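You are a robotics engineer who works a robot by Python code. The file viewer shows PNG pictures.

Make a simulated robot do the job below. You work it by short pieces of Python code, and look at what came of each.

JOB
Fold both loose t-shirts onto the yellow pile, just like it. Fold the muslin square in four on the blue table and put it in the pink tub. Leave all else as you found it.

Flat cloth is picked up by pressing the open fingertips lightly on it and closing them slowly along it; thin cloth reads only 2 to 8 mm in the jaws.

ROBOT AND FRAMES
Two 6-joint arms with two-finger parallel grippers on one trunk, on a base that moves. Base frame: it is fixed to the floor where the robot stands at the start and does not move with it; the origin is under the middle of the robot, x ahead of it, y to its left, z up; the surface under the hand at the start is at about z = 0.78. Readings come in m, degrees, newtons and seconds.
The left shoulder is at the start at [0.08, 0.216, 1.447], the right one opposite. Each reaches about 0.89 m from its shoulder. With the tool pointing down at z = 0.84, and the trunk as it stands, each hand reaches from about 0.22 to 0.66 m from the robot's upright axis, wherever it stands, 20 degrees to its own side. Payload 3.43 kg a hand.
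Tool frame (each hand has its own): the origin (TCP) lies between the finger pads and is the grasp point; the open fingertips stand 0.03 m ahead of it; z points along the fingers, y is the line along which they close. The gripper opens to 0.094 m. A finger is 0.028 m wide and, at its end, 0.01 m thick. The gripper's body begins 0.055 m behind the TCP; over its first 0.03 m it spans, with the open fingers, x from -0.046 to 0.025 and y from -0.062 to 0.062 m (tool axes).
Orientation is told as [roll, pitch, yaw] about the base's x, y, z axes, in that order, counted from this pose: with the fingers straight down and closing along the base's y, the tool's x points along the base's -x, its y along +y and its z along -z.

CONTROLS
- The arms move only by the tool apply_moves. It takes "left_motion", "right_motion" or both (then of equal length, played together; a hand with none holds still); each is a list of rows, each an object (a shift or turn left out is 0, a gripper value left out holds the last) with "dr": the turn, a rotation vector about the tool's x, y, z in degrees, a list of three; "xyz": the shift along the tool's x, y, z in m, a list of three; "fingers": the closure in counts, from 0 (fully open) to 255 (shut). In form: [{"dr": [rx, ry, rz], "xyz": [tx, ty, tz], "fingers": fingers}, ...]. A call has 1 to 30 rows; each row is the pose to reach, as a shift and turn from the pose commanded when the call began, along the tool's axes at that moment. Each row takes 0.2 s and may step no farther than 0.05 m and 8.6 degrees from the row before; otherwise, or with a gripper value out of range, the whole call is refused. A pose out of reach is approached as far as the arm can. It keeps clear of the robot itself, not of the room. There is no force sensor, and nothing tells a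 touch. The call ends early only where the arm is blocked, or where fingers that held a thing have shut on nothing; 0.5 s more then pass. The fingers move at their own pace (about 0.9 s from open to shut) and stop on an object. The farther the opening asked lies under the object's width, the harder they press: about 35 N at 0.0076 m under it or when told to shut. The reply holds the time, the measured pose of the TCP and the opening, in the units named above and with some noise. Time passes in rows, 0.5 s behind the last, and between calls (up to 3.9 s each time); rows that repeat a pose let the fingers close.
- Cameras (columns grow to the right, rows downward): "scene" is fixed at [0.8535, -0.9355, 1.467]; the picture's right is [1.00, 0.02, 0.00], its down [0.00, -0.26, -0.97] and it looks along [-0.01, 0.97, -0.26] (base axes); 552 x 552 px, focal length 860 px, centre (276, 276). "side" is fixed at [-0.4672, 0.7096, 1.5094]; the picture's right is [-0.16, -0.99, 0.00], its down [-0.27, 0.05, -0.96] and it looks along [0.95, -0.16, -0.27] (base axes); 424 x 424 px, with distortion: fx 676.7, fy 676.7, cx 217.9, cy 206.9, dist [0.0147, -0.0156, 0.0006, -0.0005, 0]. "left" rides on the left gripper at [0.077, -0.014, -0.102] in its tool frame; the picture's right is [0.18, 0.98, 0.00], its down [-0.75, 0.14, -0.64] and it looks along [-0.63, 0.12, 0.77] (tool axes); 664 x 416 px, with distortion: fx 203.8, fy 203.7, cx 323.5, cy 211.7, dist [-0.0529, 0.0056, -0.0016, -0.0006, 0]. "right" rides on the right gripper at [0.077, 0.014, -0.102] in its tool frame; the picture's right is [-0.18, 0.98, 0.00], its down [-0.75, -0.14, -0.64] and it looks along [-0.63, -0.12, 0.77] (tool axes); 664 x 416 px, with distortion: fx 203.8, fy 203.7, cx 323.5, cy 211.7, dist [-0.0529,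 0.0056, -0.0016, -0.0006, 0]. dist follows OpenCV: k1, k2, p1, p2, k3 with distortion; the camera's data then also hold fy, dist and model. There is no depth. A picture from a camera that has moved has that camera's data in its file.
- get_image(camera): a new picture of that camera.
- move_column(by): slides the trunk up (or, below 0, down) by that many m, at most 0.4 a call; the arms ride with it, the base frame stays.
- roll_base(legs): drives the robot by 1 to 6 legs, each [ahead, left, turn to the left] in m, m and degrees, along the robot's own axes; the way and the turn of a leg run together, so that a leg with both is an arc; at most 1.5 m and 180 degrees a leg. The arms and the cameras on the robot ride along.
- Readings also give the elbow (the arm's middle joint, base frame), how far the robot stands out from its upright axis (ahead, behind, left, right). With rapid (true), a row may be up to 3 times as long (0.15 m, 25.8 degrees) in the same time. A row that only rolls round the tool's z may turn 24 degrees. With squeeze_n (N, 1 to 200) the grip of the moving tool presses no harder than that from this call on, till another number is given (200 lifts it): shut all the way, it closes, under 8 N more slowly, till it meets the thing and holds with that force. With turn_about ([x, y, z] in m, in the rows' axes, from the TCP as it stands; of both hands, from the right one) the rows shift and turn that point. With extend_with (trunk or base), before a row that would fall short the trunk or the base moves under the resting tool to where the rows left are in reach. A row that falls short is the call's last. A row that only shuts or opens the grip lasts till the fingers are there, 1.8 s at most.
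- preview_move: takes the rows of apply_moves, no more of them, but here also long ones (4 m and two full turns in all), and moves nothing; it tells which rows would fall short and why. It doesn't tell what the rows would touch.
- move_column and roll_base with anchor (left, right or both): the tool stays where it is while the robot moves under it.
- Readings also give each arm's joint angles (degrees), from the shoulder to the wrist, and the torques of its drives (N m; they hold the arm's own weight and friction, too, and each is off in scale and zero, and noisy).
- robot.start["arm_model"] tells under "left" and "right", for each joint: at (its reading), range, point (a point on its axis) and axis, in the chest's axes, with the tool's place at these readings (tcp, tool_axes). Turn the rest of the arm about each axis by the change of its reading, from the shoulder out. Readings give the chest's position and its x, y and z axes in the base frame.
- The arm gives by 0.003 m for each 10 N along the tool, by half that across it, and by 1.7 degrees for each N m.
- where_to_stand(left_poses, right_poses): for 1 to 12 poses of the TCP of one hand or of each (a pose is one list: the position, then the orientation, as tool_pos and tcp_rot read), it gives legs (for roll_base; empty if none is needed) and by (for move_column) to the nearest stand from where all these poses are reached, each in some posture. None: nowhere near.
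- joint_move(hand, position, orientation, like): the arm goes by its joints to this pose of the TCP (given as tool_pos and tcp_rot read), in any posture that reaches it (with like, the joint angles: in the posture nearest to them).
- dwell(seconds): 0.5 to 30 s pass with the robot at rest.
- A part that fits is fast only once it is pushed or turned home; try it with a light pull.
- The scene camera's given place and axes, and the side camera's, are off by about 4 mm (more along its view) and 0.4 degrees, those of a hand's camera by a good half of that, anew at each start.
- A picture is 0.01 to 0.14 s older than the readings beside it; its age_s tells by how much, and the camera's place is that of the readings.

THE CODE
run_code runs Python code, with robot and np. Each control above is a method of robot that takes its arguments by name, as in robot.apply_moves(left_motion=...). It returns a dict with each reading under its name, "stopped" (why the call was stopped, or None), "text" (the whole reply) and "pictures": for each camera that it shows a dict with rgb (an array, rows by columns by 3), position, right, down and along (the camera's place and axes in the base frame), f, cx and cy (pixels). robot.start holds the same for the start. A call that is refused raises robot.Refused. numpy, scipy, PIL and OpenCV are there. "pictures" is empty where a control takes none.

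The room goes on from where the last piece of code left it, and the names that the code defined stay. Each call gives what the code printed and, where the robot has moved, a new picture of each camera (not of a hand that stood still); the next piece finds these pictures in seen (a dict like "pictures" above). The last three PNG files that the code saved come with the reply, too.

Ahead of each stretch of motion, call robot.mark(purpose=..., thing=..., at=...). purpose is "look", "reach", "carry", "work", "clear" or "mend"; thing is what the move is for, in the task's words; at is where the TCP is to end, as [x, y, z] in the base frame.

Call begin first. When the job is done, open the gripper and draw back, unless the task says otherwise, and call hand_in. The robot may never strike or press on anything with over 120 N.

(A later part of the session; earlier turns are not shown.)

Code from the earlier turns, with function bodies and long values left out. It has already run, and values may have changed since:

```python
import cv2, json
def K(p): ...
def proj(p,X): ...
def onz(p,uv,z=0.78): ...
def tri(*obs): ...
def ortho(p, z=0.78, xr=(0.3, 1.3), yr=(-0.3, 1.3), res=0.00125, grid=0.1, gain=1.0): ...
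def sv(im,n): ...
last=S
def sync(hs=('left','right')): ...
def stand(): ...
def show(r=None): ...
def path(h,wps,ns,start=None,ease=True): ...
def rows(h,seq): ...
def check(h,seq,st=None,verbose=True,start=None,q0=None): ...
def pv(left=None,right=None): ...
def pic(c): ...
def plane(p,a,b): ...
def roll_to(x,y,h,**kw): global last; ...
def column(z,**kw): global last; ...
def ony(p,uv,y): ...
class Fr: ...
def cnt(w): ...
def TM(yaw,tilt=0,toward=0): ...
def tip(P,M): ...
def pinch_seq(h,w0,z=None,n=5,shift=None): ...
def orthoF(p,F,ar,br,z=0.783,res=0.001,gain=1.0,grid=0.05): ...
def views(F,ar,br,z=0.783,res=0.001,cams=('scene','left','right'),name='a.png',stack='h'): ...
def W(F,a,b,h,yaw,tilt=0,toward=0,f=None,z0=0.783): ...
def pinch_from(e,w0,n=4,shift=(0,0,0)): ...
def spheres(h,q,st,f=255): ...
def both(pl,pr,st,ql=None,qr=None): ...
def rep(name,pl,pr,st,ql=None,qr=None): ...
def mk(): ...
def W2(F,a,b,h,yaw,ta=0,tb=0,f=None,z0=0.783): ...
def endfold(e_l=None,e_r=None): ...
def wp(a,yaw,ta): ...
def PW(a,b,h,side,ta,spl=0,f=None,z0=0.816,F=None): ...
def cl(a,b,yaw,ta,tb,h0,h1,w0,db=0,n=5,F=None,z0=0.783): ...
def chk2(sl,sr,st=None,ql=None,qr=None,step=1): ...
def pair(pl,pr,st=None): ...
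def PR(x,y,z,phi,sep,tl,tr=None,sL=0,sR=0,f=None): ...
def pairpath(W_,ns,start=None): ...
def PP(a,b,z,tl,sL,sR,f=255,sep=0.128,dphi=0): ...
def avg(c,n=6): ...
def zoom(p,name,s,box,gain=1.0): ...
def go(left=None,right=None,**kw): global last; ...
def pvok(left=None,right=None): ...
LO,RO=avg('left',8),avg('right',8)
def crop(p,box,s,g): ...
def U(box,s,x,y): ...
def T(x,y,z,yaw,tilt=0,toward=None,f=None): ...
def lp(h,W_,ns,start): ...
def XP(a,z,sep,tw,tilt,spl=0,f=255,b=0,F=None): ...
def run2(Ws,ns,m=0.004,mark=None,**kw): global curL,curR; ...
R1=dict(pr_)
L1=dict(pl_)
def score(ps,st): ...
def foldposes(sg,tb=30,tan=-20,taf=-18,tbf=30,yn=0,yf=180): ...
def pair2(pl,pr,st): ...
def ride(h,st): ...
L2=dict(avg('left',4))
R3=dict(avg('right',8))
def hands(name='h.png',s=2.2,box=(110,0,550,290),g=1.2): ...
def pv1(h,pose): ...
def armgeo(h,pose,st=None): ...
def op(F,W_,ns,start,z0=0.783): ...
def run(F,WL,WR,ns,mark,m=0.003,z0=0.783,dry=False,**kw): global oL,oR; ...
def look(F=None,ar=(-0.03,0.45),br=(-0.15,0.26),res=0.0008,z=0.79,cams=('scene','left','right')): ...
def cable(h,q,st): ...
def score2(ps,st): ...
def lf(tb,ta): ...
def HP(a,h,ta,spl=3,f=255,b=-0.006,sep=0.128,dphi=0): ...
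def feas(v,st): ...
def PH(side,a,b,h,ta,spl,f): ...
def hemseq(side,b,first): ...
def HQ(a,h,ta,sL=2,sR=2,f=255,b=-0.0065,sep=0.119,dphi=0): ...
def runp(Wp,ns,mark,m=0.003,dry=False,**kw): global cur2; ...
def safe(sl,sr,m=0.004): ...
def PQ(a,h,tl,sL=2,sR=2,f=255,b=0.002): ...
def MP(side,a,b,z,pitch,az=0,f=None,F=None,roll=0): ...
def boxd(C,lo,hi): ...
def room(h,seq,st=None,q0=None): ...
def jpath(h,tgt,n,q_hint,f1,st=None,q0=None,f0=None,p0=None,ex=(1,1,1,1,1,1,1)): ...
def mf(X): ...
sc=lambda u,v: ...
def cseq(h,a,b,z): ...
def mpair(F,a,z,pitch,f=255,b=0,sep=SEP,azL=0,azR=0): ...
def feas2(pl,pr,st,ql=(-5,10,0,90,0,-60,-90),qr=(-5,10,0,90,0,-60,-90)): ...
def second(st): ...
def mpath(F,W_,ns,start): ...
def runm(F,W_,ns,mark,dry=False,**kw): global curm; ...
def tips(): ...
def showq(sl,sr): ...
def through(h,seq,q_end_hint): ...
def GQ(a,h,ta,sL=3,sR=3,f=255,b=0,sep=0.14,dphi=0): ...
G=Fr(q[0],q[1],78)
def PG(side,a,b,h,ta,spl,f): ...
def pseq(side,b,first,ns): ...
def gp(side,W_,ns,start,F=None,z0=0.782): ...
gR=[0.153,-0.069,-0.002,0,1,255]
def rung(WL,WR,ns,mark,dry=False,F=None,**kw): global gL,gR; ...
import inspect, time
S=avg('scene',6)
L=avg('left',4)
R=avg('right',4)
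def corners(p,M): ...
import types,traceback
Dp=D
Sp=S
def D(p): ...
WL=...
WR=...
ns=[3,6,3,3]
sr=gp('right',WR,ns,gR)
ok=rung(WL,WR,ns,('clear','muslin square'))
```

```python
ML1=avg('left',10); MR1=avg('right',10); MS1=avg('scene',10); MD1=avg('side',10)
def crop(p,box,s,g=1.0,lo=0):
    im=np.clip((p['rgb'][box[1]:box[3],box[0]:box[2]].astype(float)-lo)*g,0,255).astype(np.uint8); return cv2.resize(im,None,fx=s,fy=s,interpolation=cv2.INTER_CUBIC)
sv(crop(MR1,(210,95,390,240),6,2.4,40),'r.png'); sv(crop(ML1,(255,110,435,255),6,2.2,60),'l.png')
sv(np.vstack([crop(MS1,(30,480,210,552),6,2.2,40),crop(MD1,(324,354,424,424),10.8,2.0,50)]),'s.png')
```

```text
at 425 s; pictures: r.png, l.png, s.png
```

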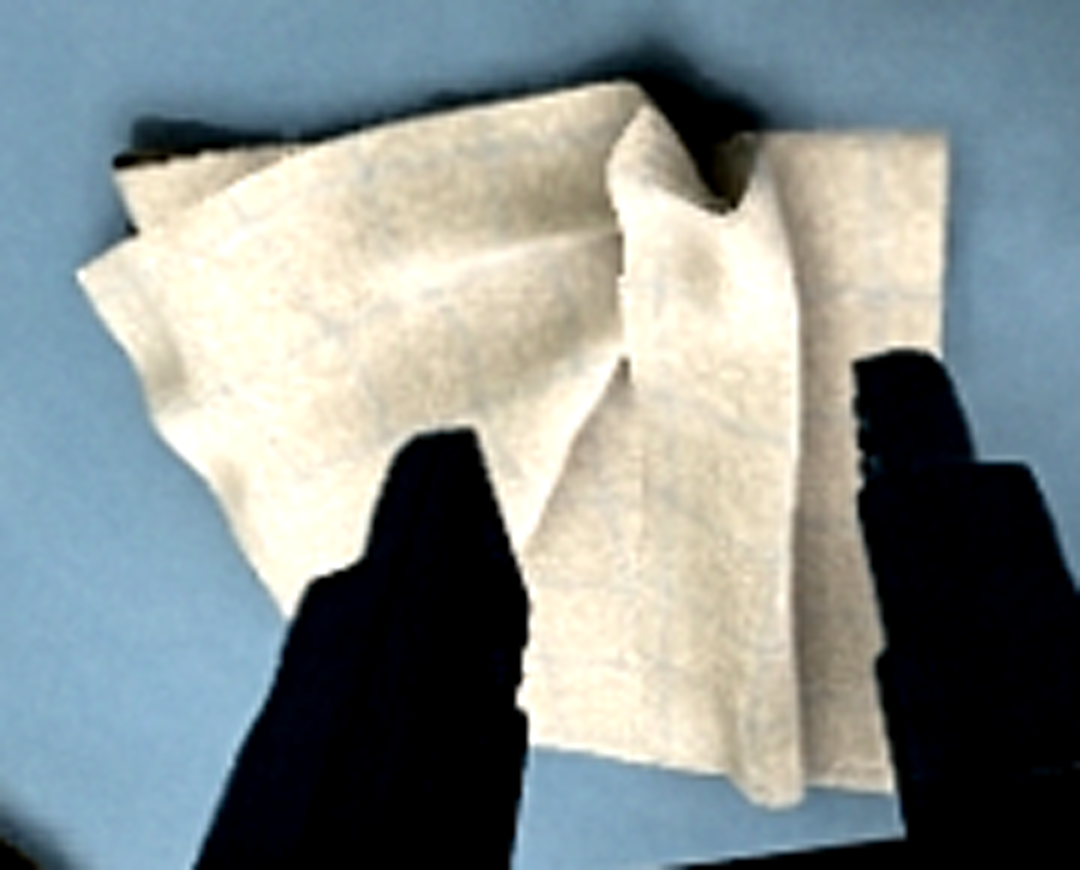

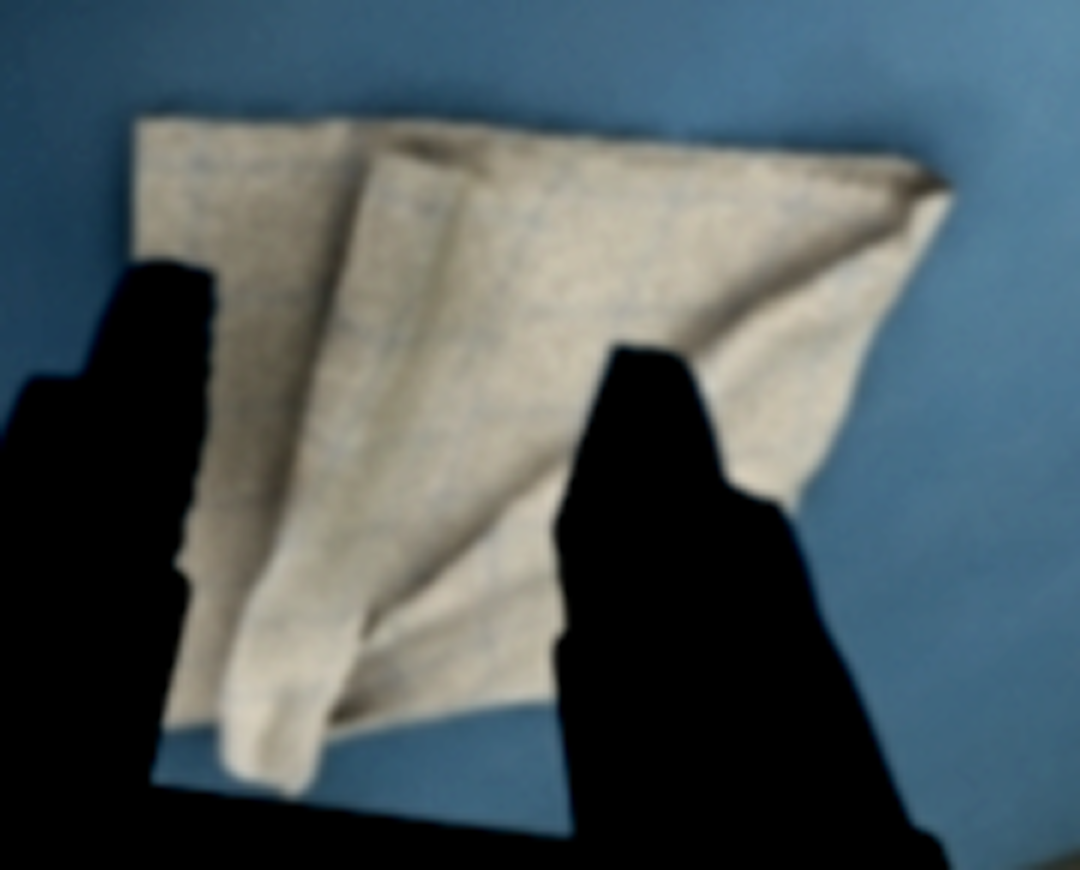

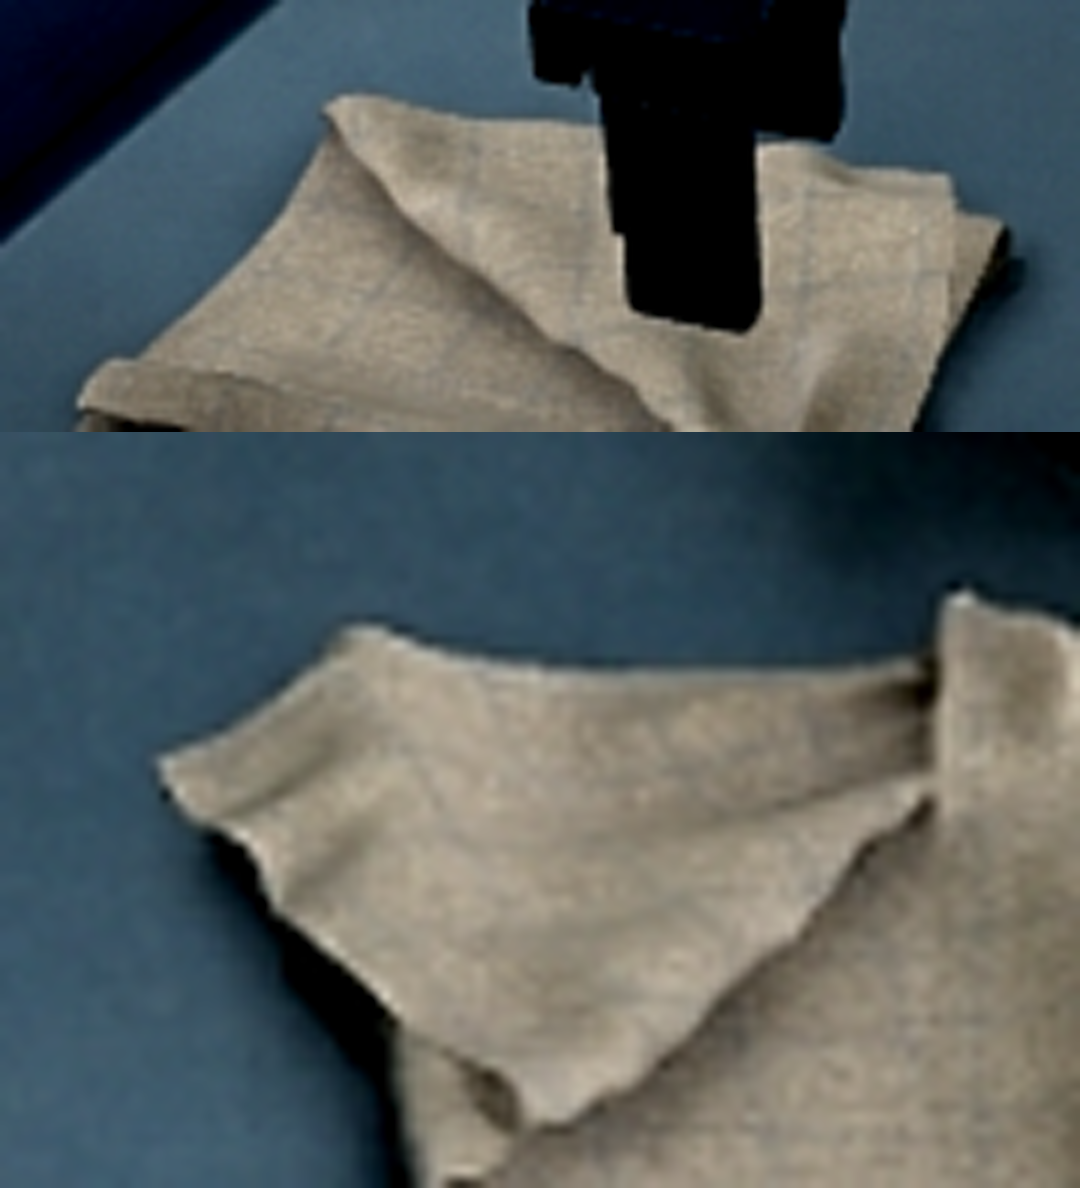

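```python
def sc(u,v): return (MS1,(u+3,v-3.9))
def T(name,*o):
    X,r=tri(*o); print(name,X,np.round(G.inv(X),4),r); return X
T('tri corner',(MR1,(222.6,139.9)),sc(187.9,509.1),(MD1,(338.4,384.4)))
T('tri corner RS',(MR1,(222.6,139.9)),sc(187.9,509.1))
T('tri corner RD',(MR1,(222.6,139.9)),(MD1,(338.4,384.4)))
T('far right',(MR1,(228.8,122.6)),sc(197.1,516.3),(MD1,(356.5,371.7)))
T('far left',(ML1,(412.9,141.6)),sc(85.4,496.3),(MD1,(372.6,417.3)))
T('far left LS',(ML1,(412.9,141.6)),sc(85.4,496.3))
T('strip R end',(MR1,(317.1,112.1)),(ML1,(303.8,242.1)),(MD1,(412.5,368.7)))
T('strip R fold',(MR1,(330,129.5)),(ML1,(293,238)))
T('strip L fold',(MR1,(342.5,227.5)),(ML1,(318.5,135.5)),sc(43,546.5))
T('strip L edge',(MR1,(333,227)),(ML1,(329,138)),sc(49,539.5))
T('diag/strip',(MR1,(314,154)),(ML1,(315,216)),(MD1,(410,386)))
for n,p,uv in(('near left',ML1,(277.3,129.5)),('near right',MR1,(367.5,117)),('bottom FR',MR1,(232,115))):
    X=onz(p,uv,0.784)[0]; print(n,X,np.round(G.inv(X),4))
```

```text
tri corner [0.7034 0.2635 0.7806] [[ 0.032  -0.0681]] [0.0027, 0.0012, 0.002]
tri corner RS [0.7055 0.2469 0.7911] [[ 0.0162 -0.0737]] [0.0006, 0.0006]
tri corner RD [0.7042 0.2632 0.7798] [[ 0.0319 -0.069 ]] [0.0023, 0.0023]
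far right [0.7228 0.2182 0.7945] [[-0.0083 -0.0965]] [0.0028, 0.0015, 0.0021]
far left [0.541  0.2601 0.8045] [[-0.0051  0.09  ]] [0.0074, 0.0041, 0.0052]
far left LS [0.5413 0.2694 0.796 ] [[0.004  0.0916]] [0.0029, 0.0029]
strip R end [0.7049 0.1011 0.7993] [[-0.1266 -0.1034]] [0.0029, 0.002, 0.0047]
strip R fold [0.6827 0.0877 0.7992] [[-0.1443 -0.0845]] [0.005, 0.005]
strip L fold [0.511  0.1412 0.7873] [[-0.1277  0.0946]] [0.0021, 0.0029, 0.0031]
strip L edge [0.5161 0.1546 0.7898] [[-0.1135  0.0924]] [0.0029, 0.0047, 0.0035]
diag/strip [0.6564 0.1292 0.7886] [[-0.1092 -0.0501]] [0.0011, 0.0043, 0.0048]
near left [0.4949 0.0957 0.784 ] [[-0.1755  0.1009]]
near right [0.6796 0.0573 0.784 ] [[-0.1747 -0.0877]]
bottom FR [0.7274 0.213  0.784 ] [[-0.0124 -0.1021]]
at 425 s; pictures: none, as the robot has not moved
```

```python
pics={k:v for k,v in globals().items() if isinstance(v,dict) and 'rgb' in v and 'position' in v}
res=[]
for k,p in pics.items():
    if p['rgb'].shape[1]!=664: continue
    im=p['rgb'].astype(int); m=(im[...,0]>im[...,1]+25)&(im[...,2]>im[...,1]+4)&(im[...,0]>70)
    uv=proj(p,[0.5,0.855,0.82])[0]
    if 0<uv[0]<664 and 0<uv[1]<416:
        yy,xx=np.nonzero(m); n=int((np.hypot(xx-uv[0],yy-uv[1])<90).sum()); res.append((n,k,p['position'].round(3),uv.round()))
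res.sort(key=lambda r:-r[0])
for r in res[:10]: print(r)
ims=[pics[r[1]]['rgb'] for r in res[:6]]
while len(ims)<6: ims.append(ims[0]*0)
sv(np.vstack([np.hstack(ims[i:i+2]) for i in(0,2,4)]),'a.png')
```

```text
(16341, 'L2', array([0.242, 0.477, 1.091]), array([536.,  60.]))
(1840, 'R3', array([0.838, 0.119, 1.004]), array([ 29., 314.]))
(373, 'p', array([0.756, 0.007, 0.99 ]), array([147., 241.]))
(373, 'MR1', array([0.756, 0.007, 0.99 ]), array([147., 241.]))
(140, 'R7', array([0.774, 0.045, 1.214]), array([346.,  24.]))
(129, 'RO', array([0.398, 0.445, 1.032]), array([318., 256.]))
(127, 'R2', array([0.604, 0.156, 1.091]), array([252., 270.]))
(61, 'L', array([0.426, 0.082, 0.896]), array([611.,  63.]))
(61, 'Lp', array([0.426, 0.082, 0.896]), array([611.,  63.]))
(19, 'R', array([ 0.723, -0.001,  0.895]), array([175., 221.]))
at 425 s; pictures: a.png
```

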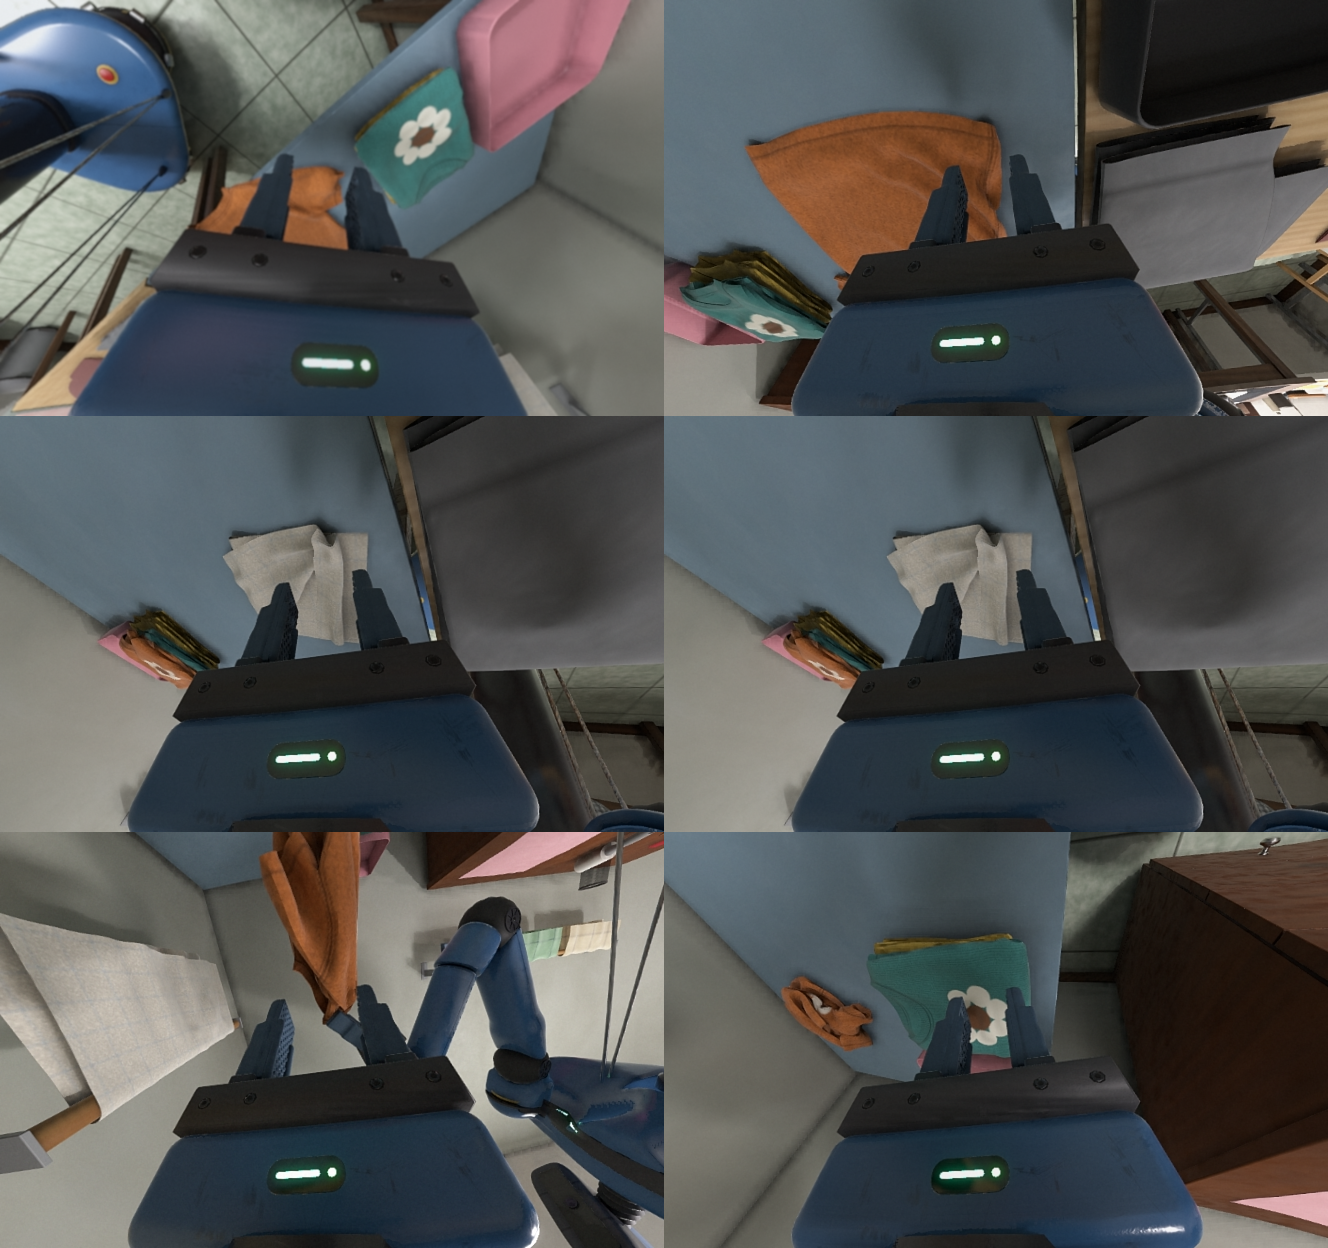

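```python
S0=robot.start['pictures']['scene']; D0=robot.start['pictures']['side']
sv(crop(L2,(440,0,650,165),5,1.3,20),'l.png')
sv(np.vstack([crop(S0,(50,315,200,400),7,1.8,20),crop(Sp,(50,315,200,400),7,1.8,20)]),'s.png')
sv(np.vstack([crop(D0,(0,385,120,424),9,1.6,20),crop(MD1,(0,385,120,424),9,1.6,20)]),'d.png')
```

```text
at 425 s; pictures: l.png, s.png, d.png
```

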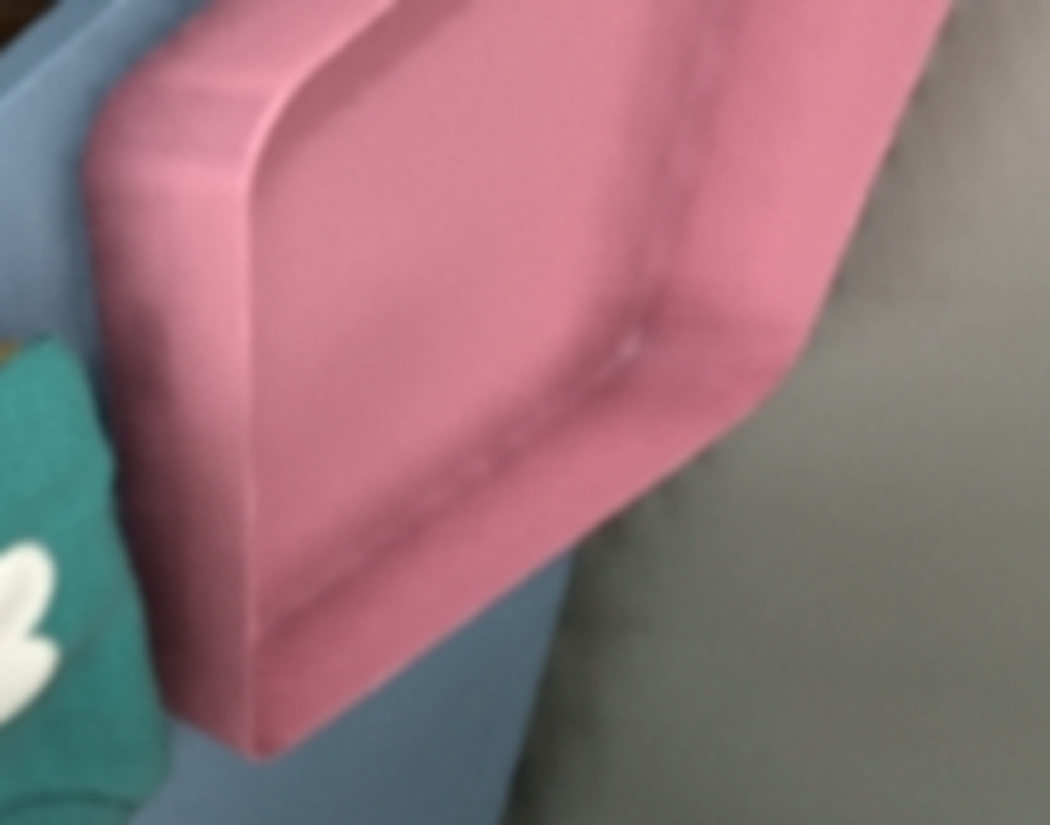

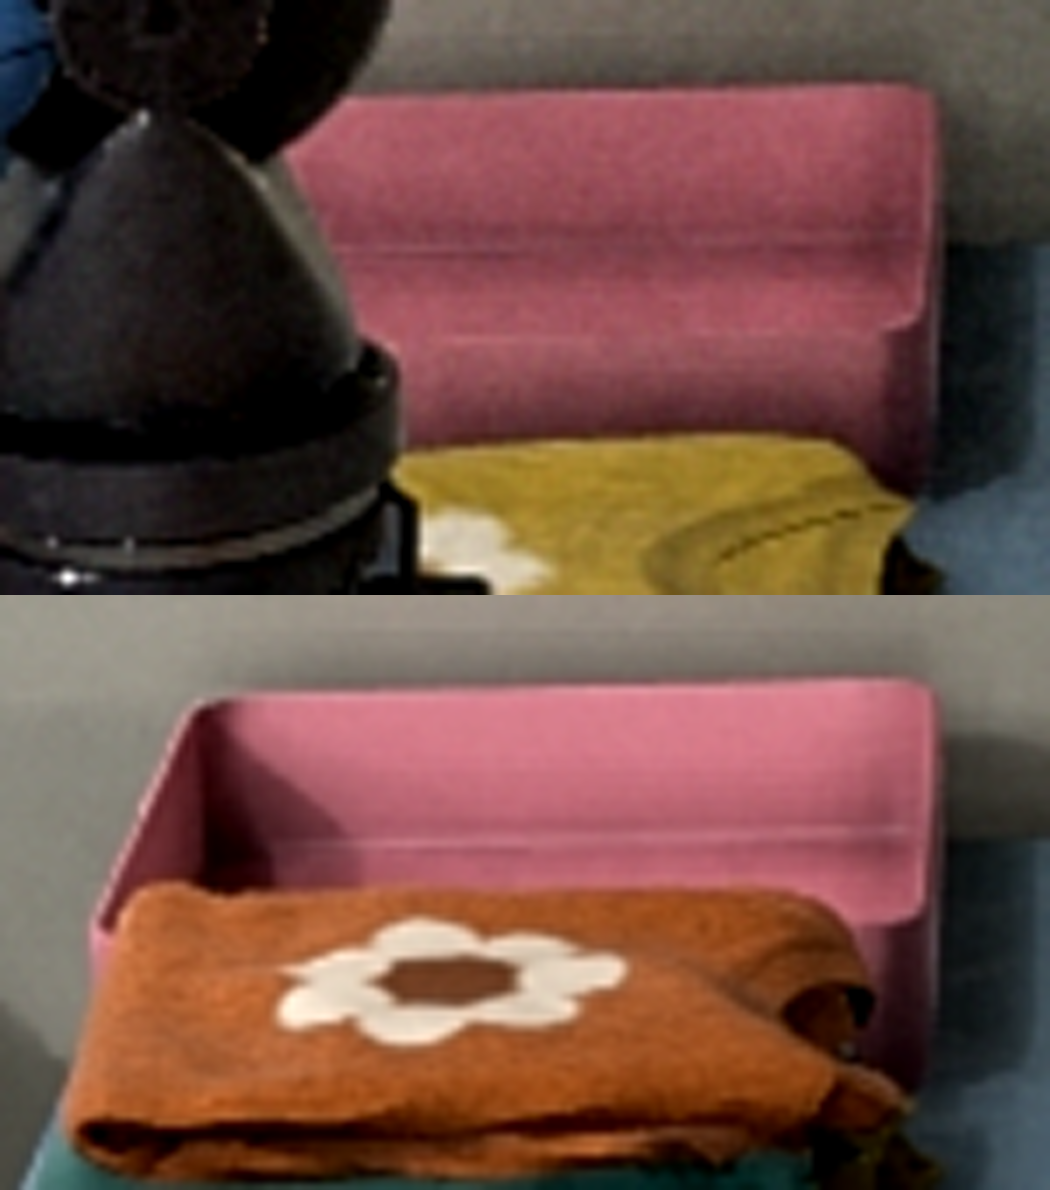

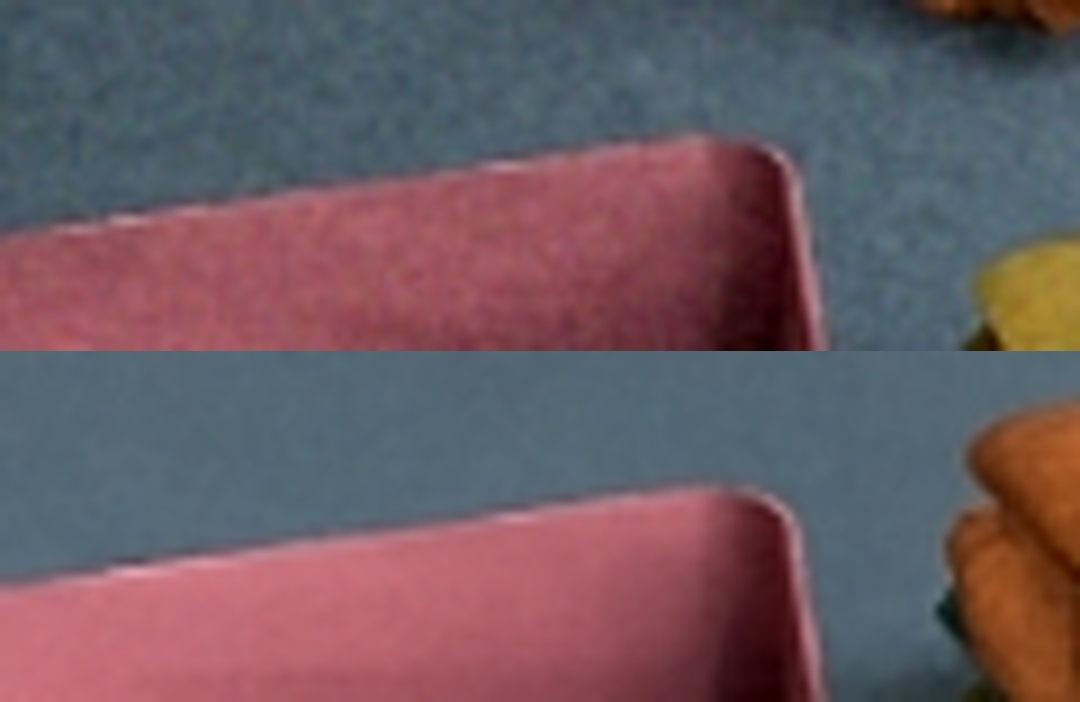

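```python
from scipy.optimize import least_squares
def rr(cx,cy,deg,A,B,r,z,n=400):
    pts=[]
    for (sx,sy,t0) in((1,1,0),(-1,1,90),(-1,-1,180),(1,-1,270)):
        t=np.radians(t0+np.linspace(0,90,12)); pts+=list(np.c_[sx*(A-r)+r*np.cos(t),sy*(B-r)+r*np.sin(t)])
    pts=np.array(pts+[pts[0]]); s=np.r_[0,np.cumsum(np.linalg.norm(np.diff(pts,axis=0),axis=1))]; u=np.linspace(0,s[-1],n)
    P_=np.c_[np.interp(u,s,pts[:,0]),np.interp(u,s,pts[:,1])]; c,s_=np.cos(np.radians(deg)),np.sin(np.radians(deg))
    return np.c_[cx+c*P_[:,0]-s_*P_[:,1],cy+s_*P_[:,0]+c*P_[:,1],np.full(n,z)]
l2=lambda u,v:(440+u/5-0.4,v/5-0.4); s_=lambda u,v:(50+u/7-0.43+3,315+v/7-0.43-3.9); d_=lambda u,v:(u/9-0.44,385+v/9-0.44)
rimL=[l2(*q) for q in[(385,3),(300,75),(258,140),(246,220),(250,400),(252,600),(252,740),(275,757),(400,672),(575,545),(700,452),(770,395),(810,325),(880,165),(950,5)]]
rimS=[s_(*q) for q in[(360,97),(600,90),(870,84),(928,95),(928,200),(922,305),(880,331),(700,337),(450,343),(220,106),(195,116),(150,205),(98,325),(260,103)]]
rimD=[d_(*q) for q in[(5,238),(300,190),(680,140),(760,148),(795,180),(820,330)]]
footL=[l2(*q) for q in[(200,10),(130,70),(92,130),(88,190),(98,300)]]
floorL=[l2(*q) for q in[(715,10),(680,160),(650,290),(560,400),(430,505),(290,615)]]; floorS=[s_(*q) for q in[(400,253),(650,245),(880,239)]]
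def dseg(uv,C):
    a,b=C[:-1],C[1:]; d=b-a; t=np.clip(((np.array(uv)-a)*d).sum(1)/np.maximum((d*d).sum(1),1e-9),0,1); return np.linalg.norm(a+t[:,None]*d-uv,axis=1).min()
def rs(x):
    cx,cy,deg,A,B,r,z,d=x; R_=rr(cx,cy,deg,A,B,r,z); F_=rr(cx,cy,deg,A-d,B-d,r,0.785); I_=rr(cx,cy,deg,A-d-0.004,B-d-0.004,r,0.786); o=[]
    for p,pts,C,w in((L2,rimL,R_,1),(Sp,rimS,R_,1),(D0,rimD,R_,0.3),(L2,footL,F_,0.7),(L2,floorL,I_,0.4),(Sp,floorS,I_,0.4)):
        c=proj(p,C); o+=[w*dseg(uv,c) for uv in pts]
    return np.array(o)
fit=least_squares(rs,[0.5,0.855,4,0.125,0.1,0.02,0.845,0.005],x_scale=[.01,.01,1,.01,.01,.01,.01,.01]); print(fit.x.round(4),np.round(fit.fun,1))
TUB=fit.x
print(L2['position'])
```

```text
[ 4.9860e-01  8.6700e-01  5.3901e+00  1.2470e-01  1.1950e-01  1.7300e-02
  8.3970e-01 -1.0000e-03] [0.7 0.5 0.2 0.4 0.3 0.1 0.1 0.7 0.  0.2 0.  0.3 0.8 0.1 0.2 1.  1.1 1.1
 0.4 0.1 0.3 0.6 0.6 0.8 0.3 0.3 1.1 1.5 0.5 0.5 0.7 0.6 0.1 0.6 0.6 0.4
 0.2 0.  0.2 0.3 0.9 0.4 0.  0.8 0.3 0.  0.3 0.3 0.3]
[0.2425 0.4773 1.0907]
at 425 s; pictures: none, as the robot has not moved
```

```python
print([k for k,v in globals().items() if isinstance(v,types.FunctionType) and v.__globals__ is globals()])
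print(robot.start['text'][:1500])
print({k:v['position'].round(2).tolist() for k,v in pics.items() if v['rgb'].shape[1]==664})
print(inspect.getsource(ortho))
ims=[v['rgb'] for k,v in pics.items() if v['rgb'].shape[1]==664]; ks=[k for k,v in pics.items() if v['rgb'].shape[1]==664]
th=[]
for k,im in zip(ks,ims):
    t=cv2.resize(im,(332,208),interpolation=cv2.INTER_AREA).copy(); cv2.putText(t,k,(5,200),0,0.7,(255,255,0),2); th.append(t)
while len(th)%4: th.append(th[0]*0)
sv(np.vstack([np.hstack(th[i:i+4]) for i in range(0,len(th),4)]),'a.png')
```

```text
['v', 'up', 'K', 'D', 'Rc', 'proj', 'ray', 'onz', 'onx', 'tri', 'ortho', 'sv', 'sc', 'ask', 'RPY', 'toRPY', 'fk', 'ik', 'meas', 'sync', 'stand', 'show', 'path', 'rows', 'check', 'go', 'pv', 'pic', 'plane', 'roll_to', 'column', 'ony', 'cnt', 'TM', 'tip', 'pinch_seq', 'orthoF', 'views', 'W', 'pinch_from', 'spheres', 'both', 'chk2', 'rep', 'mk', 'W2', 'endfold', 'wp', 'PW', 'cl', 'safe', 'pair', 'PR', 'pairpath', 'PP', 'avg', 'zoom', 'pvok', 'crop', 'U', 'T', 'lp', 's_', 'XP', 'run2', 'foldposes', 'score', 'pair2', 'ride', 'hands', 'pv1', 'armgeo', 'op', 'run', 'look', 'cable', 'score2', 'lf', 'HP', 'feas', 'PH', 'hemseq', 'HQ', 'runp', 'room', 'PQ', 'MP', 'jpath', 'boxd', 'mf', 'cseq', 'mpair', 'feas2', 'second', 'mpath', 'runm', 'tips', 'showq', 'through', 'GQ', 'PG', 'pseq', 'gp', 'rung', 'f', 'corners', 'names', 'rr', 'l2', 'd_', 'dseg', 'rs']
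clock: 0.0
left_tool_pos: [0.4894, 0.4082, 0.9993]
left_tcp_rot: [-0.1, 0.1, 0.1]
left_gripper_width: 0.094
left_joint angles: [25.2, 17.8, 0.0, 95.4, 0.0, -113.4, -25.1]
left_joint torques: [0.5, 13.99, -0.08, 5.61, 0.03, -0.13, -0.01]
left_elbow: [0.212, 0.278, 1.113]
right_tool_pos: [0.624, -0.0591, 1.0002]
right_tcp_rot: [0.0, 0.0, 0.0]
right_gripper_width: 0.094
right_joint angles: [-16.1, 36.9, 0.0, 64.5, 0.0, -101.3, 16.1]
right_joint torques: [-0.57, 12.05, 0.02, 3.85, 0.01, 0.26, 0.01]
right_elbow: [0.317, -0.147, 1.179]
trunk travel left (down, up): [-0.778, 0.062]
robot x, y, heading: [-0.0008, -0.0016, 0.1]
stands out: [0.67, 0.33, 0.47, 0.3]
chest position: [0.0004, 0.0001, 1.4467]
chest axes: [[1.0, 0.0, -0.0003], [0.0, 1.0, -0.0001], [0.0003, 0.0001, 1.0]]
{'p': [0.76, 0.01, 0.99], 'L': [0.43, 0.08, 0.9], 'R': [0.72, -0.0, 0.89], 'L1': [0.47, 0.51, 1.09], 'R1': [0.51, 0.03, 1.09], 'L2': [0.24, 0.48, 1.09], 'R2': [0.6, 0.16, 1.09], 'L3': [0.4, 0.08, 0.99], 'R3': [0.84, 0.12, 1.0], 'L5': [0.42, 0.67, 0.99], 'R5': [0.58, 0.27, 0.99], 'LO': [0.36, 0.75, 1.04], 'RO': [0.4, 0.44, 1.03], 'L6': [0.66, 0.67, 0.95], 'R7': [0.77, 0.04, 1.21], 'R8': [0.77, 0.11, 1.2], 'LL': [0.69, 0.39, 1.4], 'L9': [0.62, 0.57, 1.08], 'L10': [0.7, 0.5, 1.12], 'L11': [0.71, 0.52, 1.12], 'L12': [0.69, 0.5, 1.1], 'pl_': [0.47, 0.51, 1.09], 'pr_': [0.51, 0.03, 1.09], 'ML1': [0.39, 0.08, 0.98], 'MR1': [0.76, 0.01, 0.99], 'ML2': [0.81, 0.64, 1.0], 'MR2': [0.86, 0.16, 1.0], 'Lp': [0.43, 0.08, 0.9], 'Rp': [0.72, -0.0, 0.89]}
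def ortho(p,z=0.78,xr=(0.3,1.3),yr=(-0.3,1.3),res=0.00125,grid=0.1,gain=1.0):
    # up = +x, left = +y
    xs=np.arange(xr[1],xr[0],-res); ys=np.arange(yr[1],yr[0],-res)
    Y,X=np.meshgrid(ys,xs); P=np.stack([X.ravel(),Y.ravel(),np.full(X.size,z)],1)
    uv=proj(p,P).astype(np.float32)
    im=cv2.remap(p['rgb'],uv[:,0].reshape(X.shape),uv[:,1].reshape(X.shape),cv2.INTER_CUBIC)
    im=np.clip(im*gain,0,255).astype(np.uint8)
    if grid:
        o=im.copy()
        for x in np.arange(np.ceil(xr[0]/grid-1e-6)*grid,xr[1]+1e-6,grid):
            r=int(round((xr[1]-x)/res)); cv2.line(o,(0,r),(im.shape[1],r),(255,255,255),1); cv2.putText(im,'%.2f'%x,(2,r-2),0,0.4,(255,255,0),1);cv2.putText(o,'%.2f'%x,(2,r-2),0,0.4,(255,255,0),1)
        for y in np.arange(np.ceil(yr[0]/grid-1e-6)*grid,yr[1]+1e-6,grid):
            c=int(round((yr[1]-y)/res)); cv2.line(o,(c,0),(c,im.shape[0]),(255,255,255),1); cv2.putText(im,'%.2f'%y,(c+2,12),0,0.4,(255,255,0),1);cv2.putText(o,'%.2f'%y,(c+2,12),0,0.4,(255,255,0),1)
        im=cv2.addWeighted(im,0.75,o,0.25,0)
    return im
at 425 s; pictures: a.png
```

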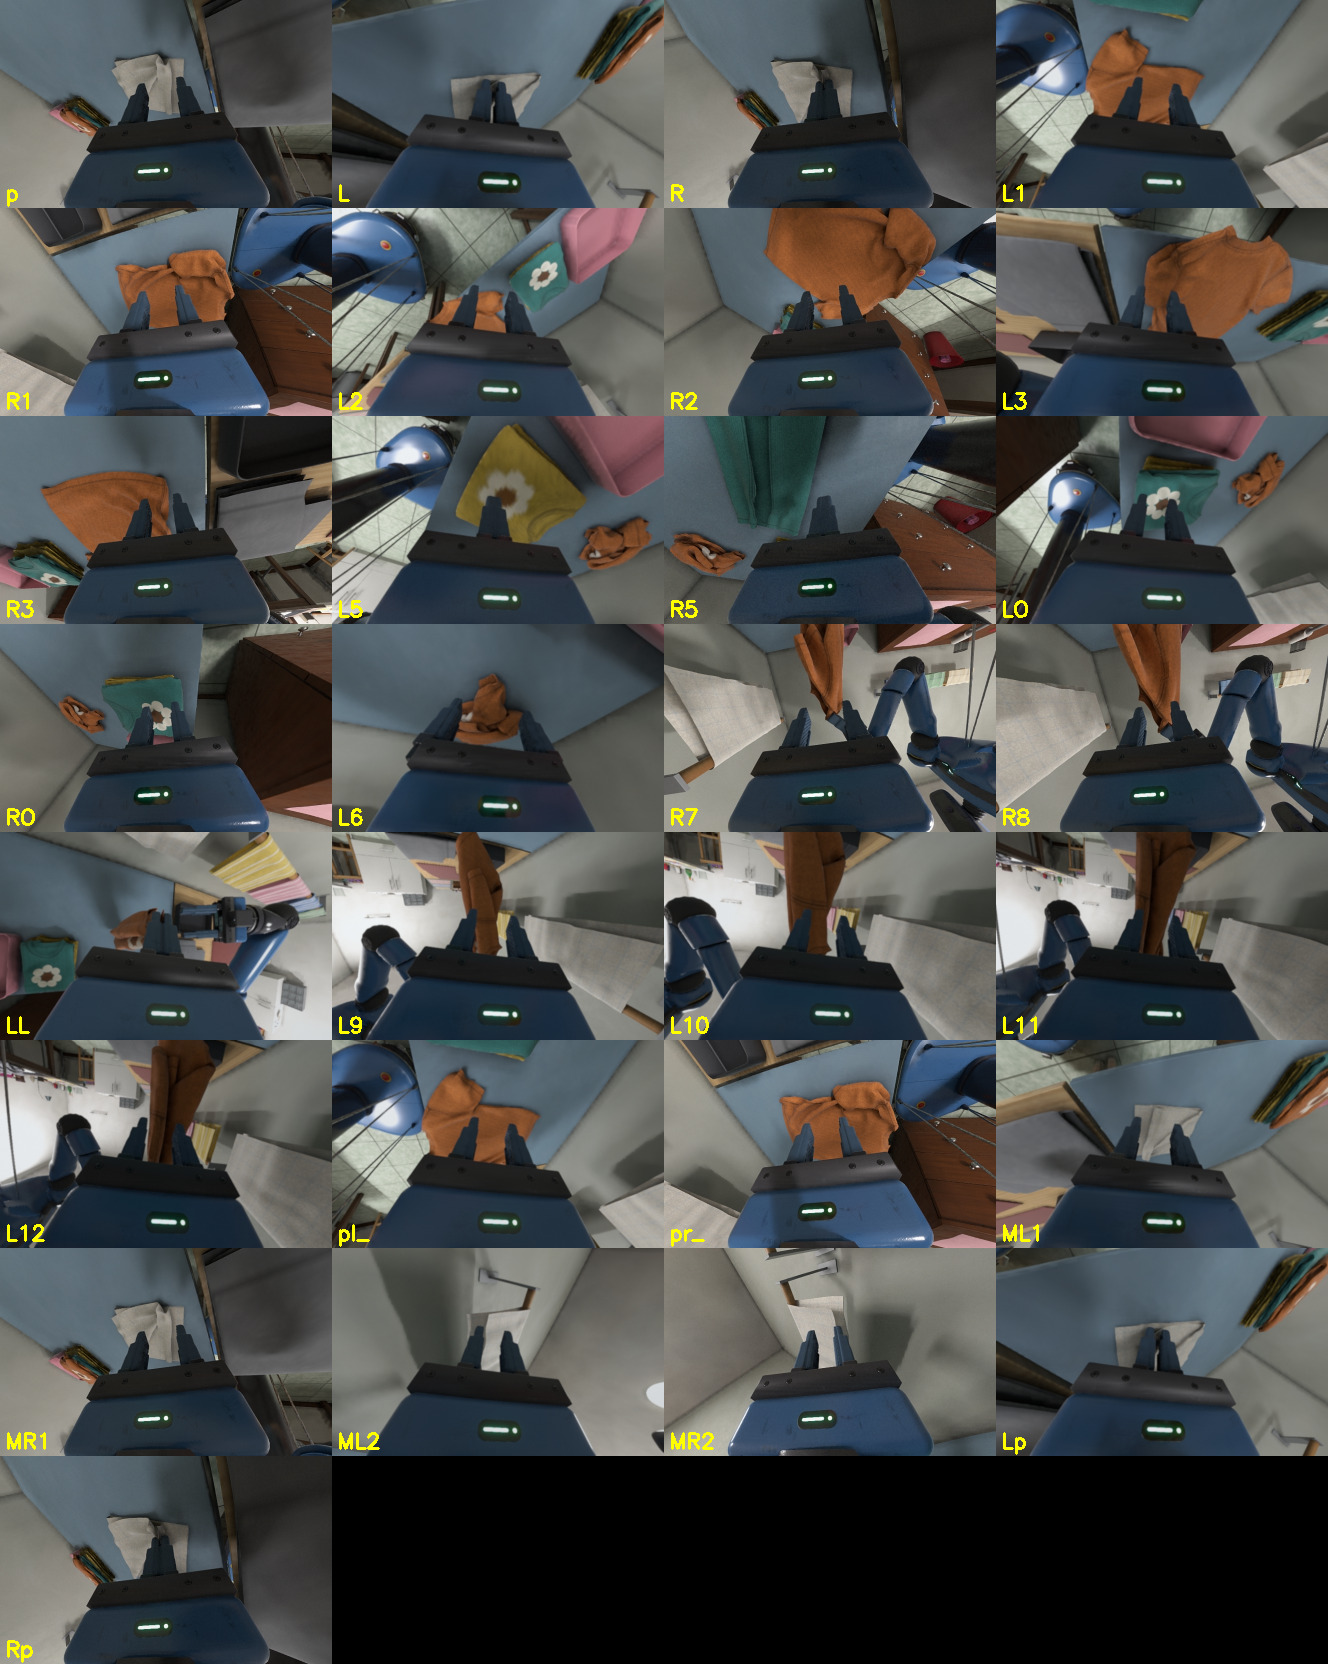

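```python
for k,v_ in list(globals().items()):
    if isinstance(v_,types.FunctionType) and v_.__globals__ is globals():
        n=names(v_.__code__)&{'sc','T','crop','s_','rr','l2','d_','v','p','k','res','m','im','fit','th','ims','ks','t','X','n','uv','r'}
        if n: print(k,n)
sv(np.vstack([crop(L1,(0,0,280,260),3.6,1.3),crop(R1,(384,0,664,260),3.6,1.5)]),'a.png')
sv(np.hstack([ortho(p_,z_,(-0.35,0.6),(-0.3,0.7),0.002,0.1,1.5) for p_,z_ in((L1,0.2),(R1,0.2),(L2,0.2))]),'o.png')
```

```text
proj {'T'}
toRPY {'T'}
fk {'T'}
ik {'T'}
path {'T'}
rows {'T'}
check {'T'}
lp {'T'}
rs {'rr'}
at 425 s; pictures: a.png, o.png
```

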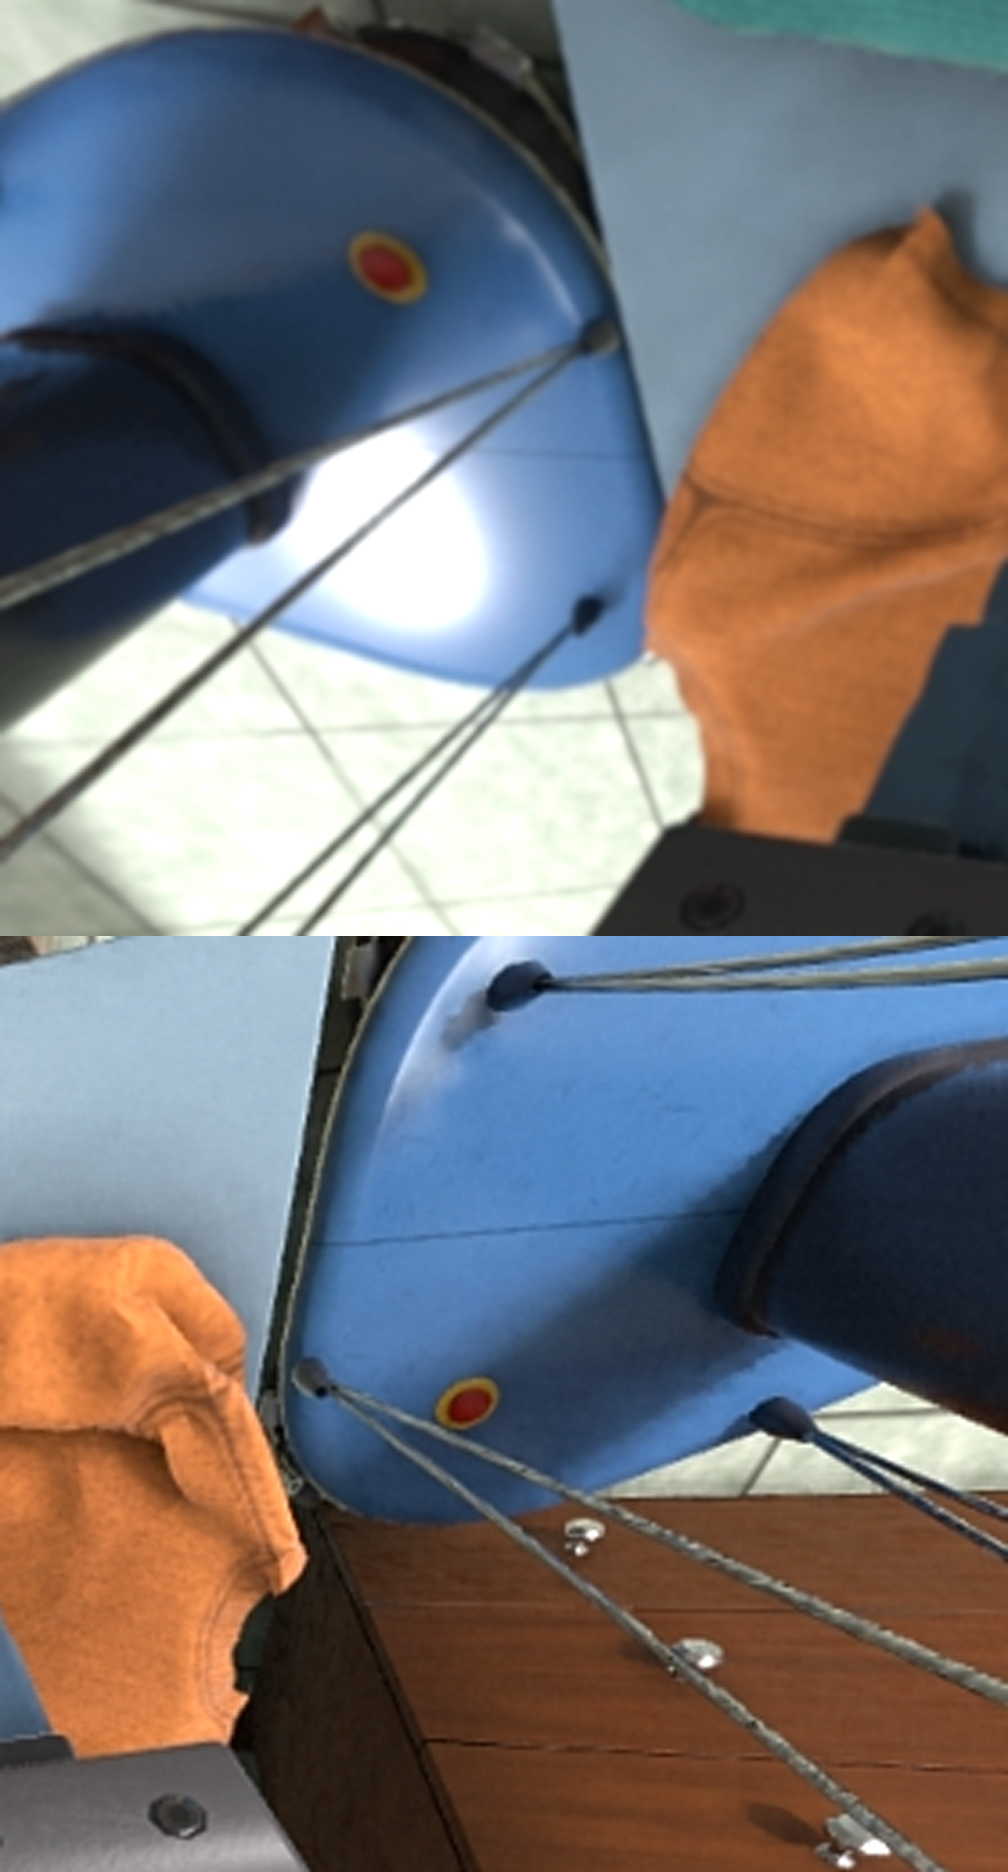

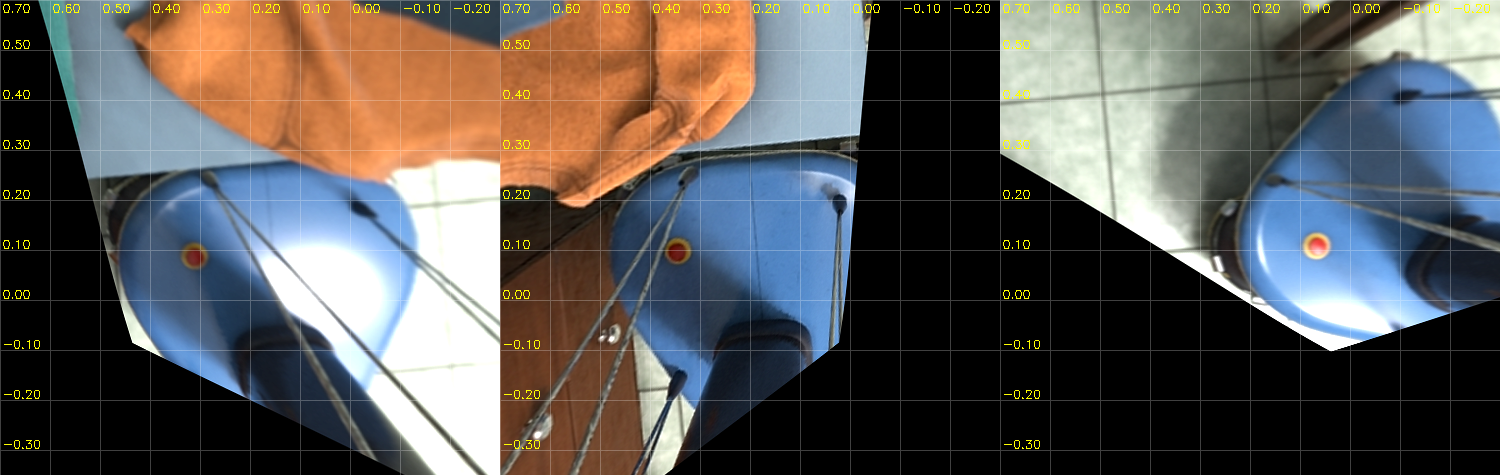

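```python
l1=lambda u,v:(L1,(u/3.6-.36,v/3.6-.36)); r1=lambda u,v:(R1,(384+u/3.6-.36,(v-936)/3.6-.36))
print('button',tri(l1(388,268),r1(467,1403))); aL=tri(l1(598,336),r1(312,1378)); aR=tri(l1(588,613),r1(515,985)); print(aL,aR)
d=aL[0]-aR[0]; print('heading',np.degrees(np.arctan2(d[1],d[0]))-90,(aL[0]+aR[0])/2,np.linalg.norm(d))
print('cables',tri(l1(0,598),r1(1008,1700)))
sv(np.hstack([ortho(p_,z_,(-0.35,0.5),(-0.3,0.7),0.0015,0.1,1.5) for p_,z_ in((L1,0.25),(R1,0.25))]),'o.png')
sv(np.hstack([ortho(p_,z_,(-0.35,0.5),(-0.1,0.9),0.0015,0.1,2.0) for p_,z_ in((LO,0.25),(RO,0.0))]),'a.png')
sv(np.vstack([crop(LO,(0,0,664,300),1.8,2.0),crop(RO,(0,0,664,416),1.8,2.2)]),'b.png')
```

```text
button (array([0.1183, 0.3253, 0.2554]), [0.0054, 0.0054])
(array([0.2637, 0.3017, 0.2694]), [0.0041, 0.0041]) (array([0.2124, 0.0212, 0.2692]), [0.006, 0.006])
heading -10.364153267444209 [0.23805 0.16145 0.2693 ] 0.28515255566100056
cables (array([0.114 , 0.2713, 0.727 ]), [0.0257, 0.0257])
at 425 s; pictures: o.png, a.png, b.png
```

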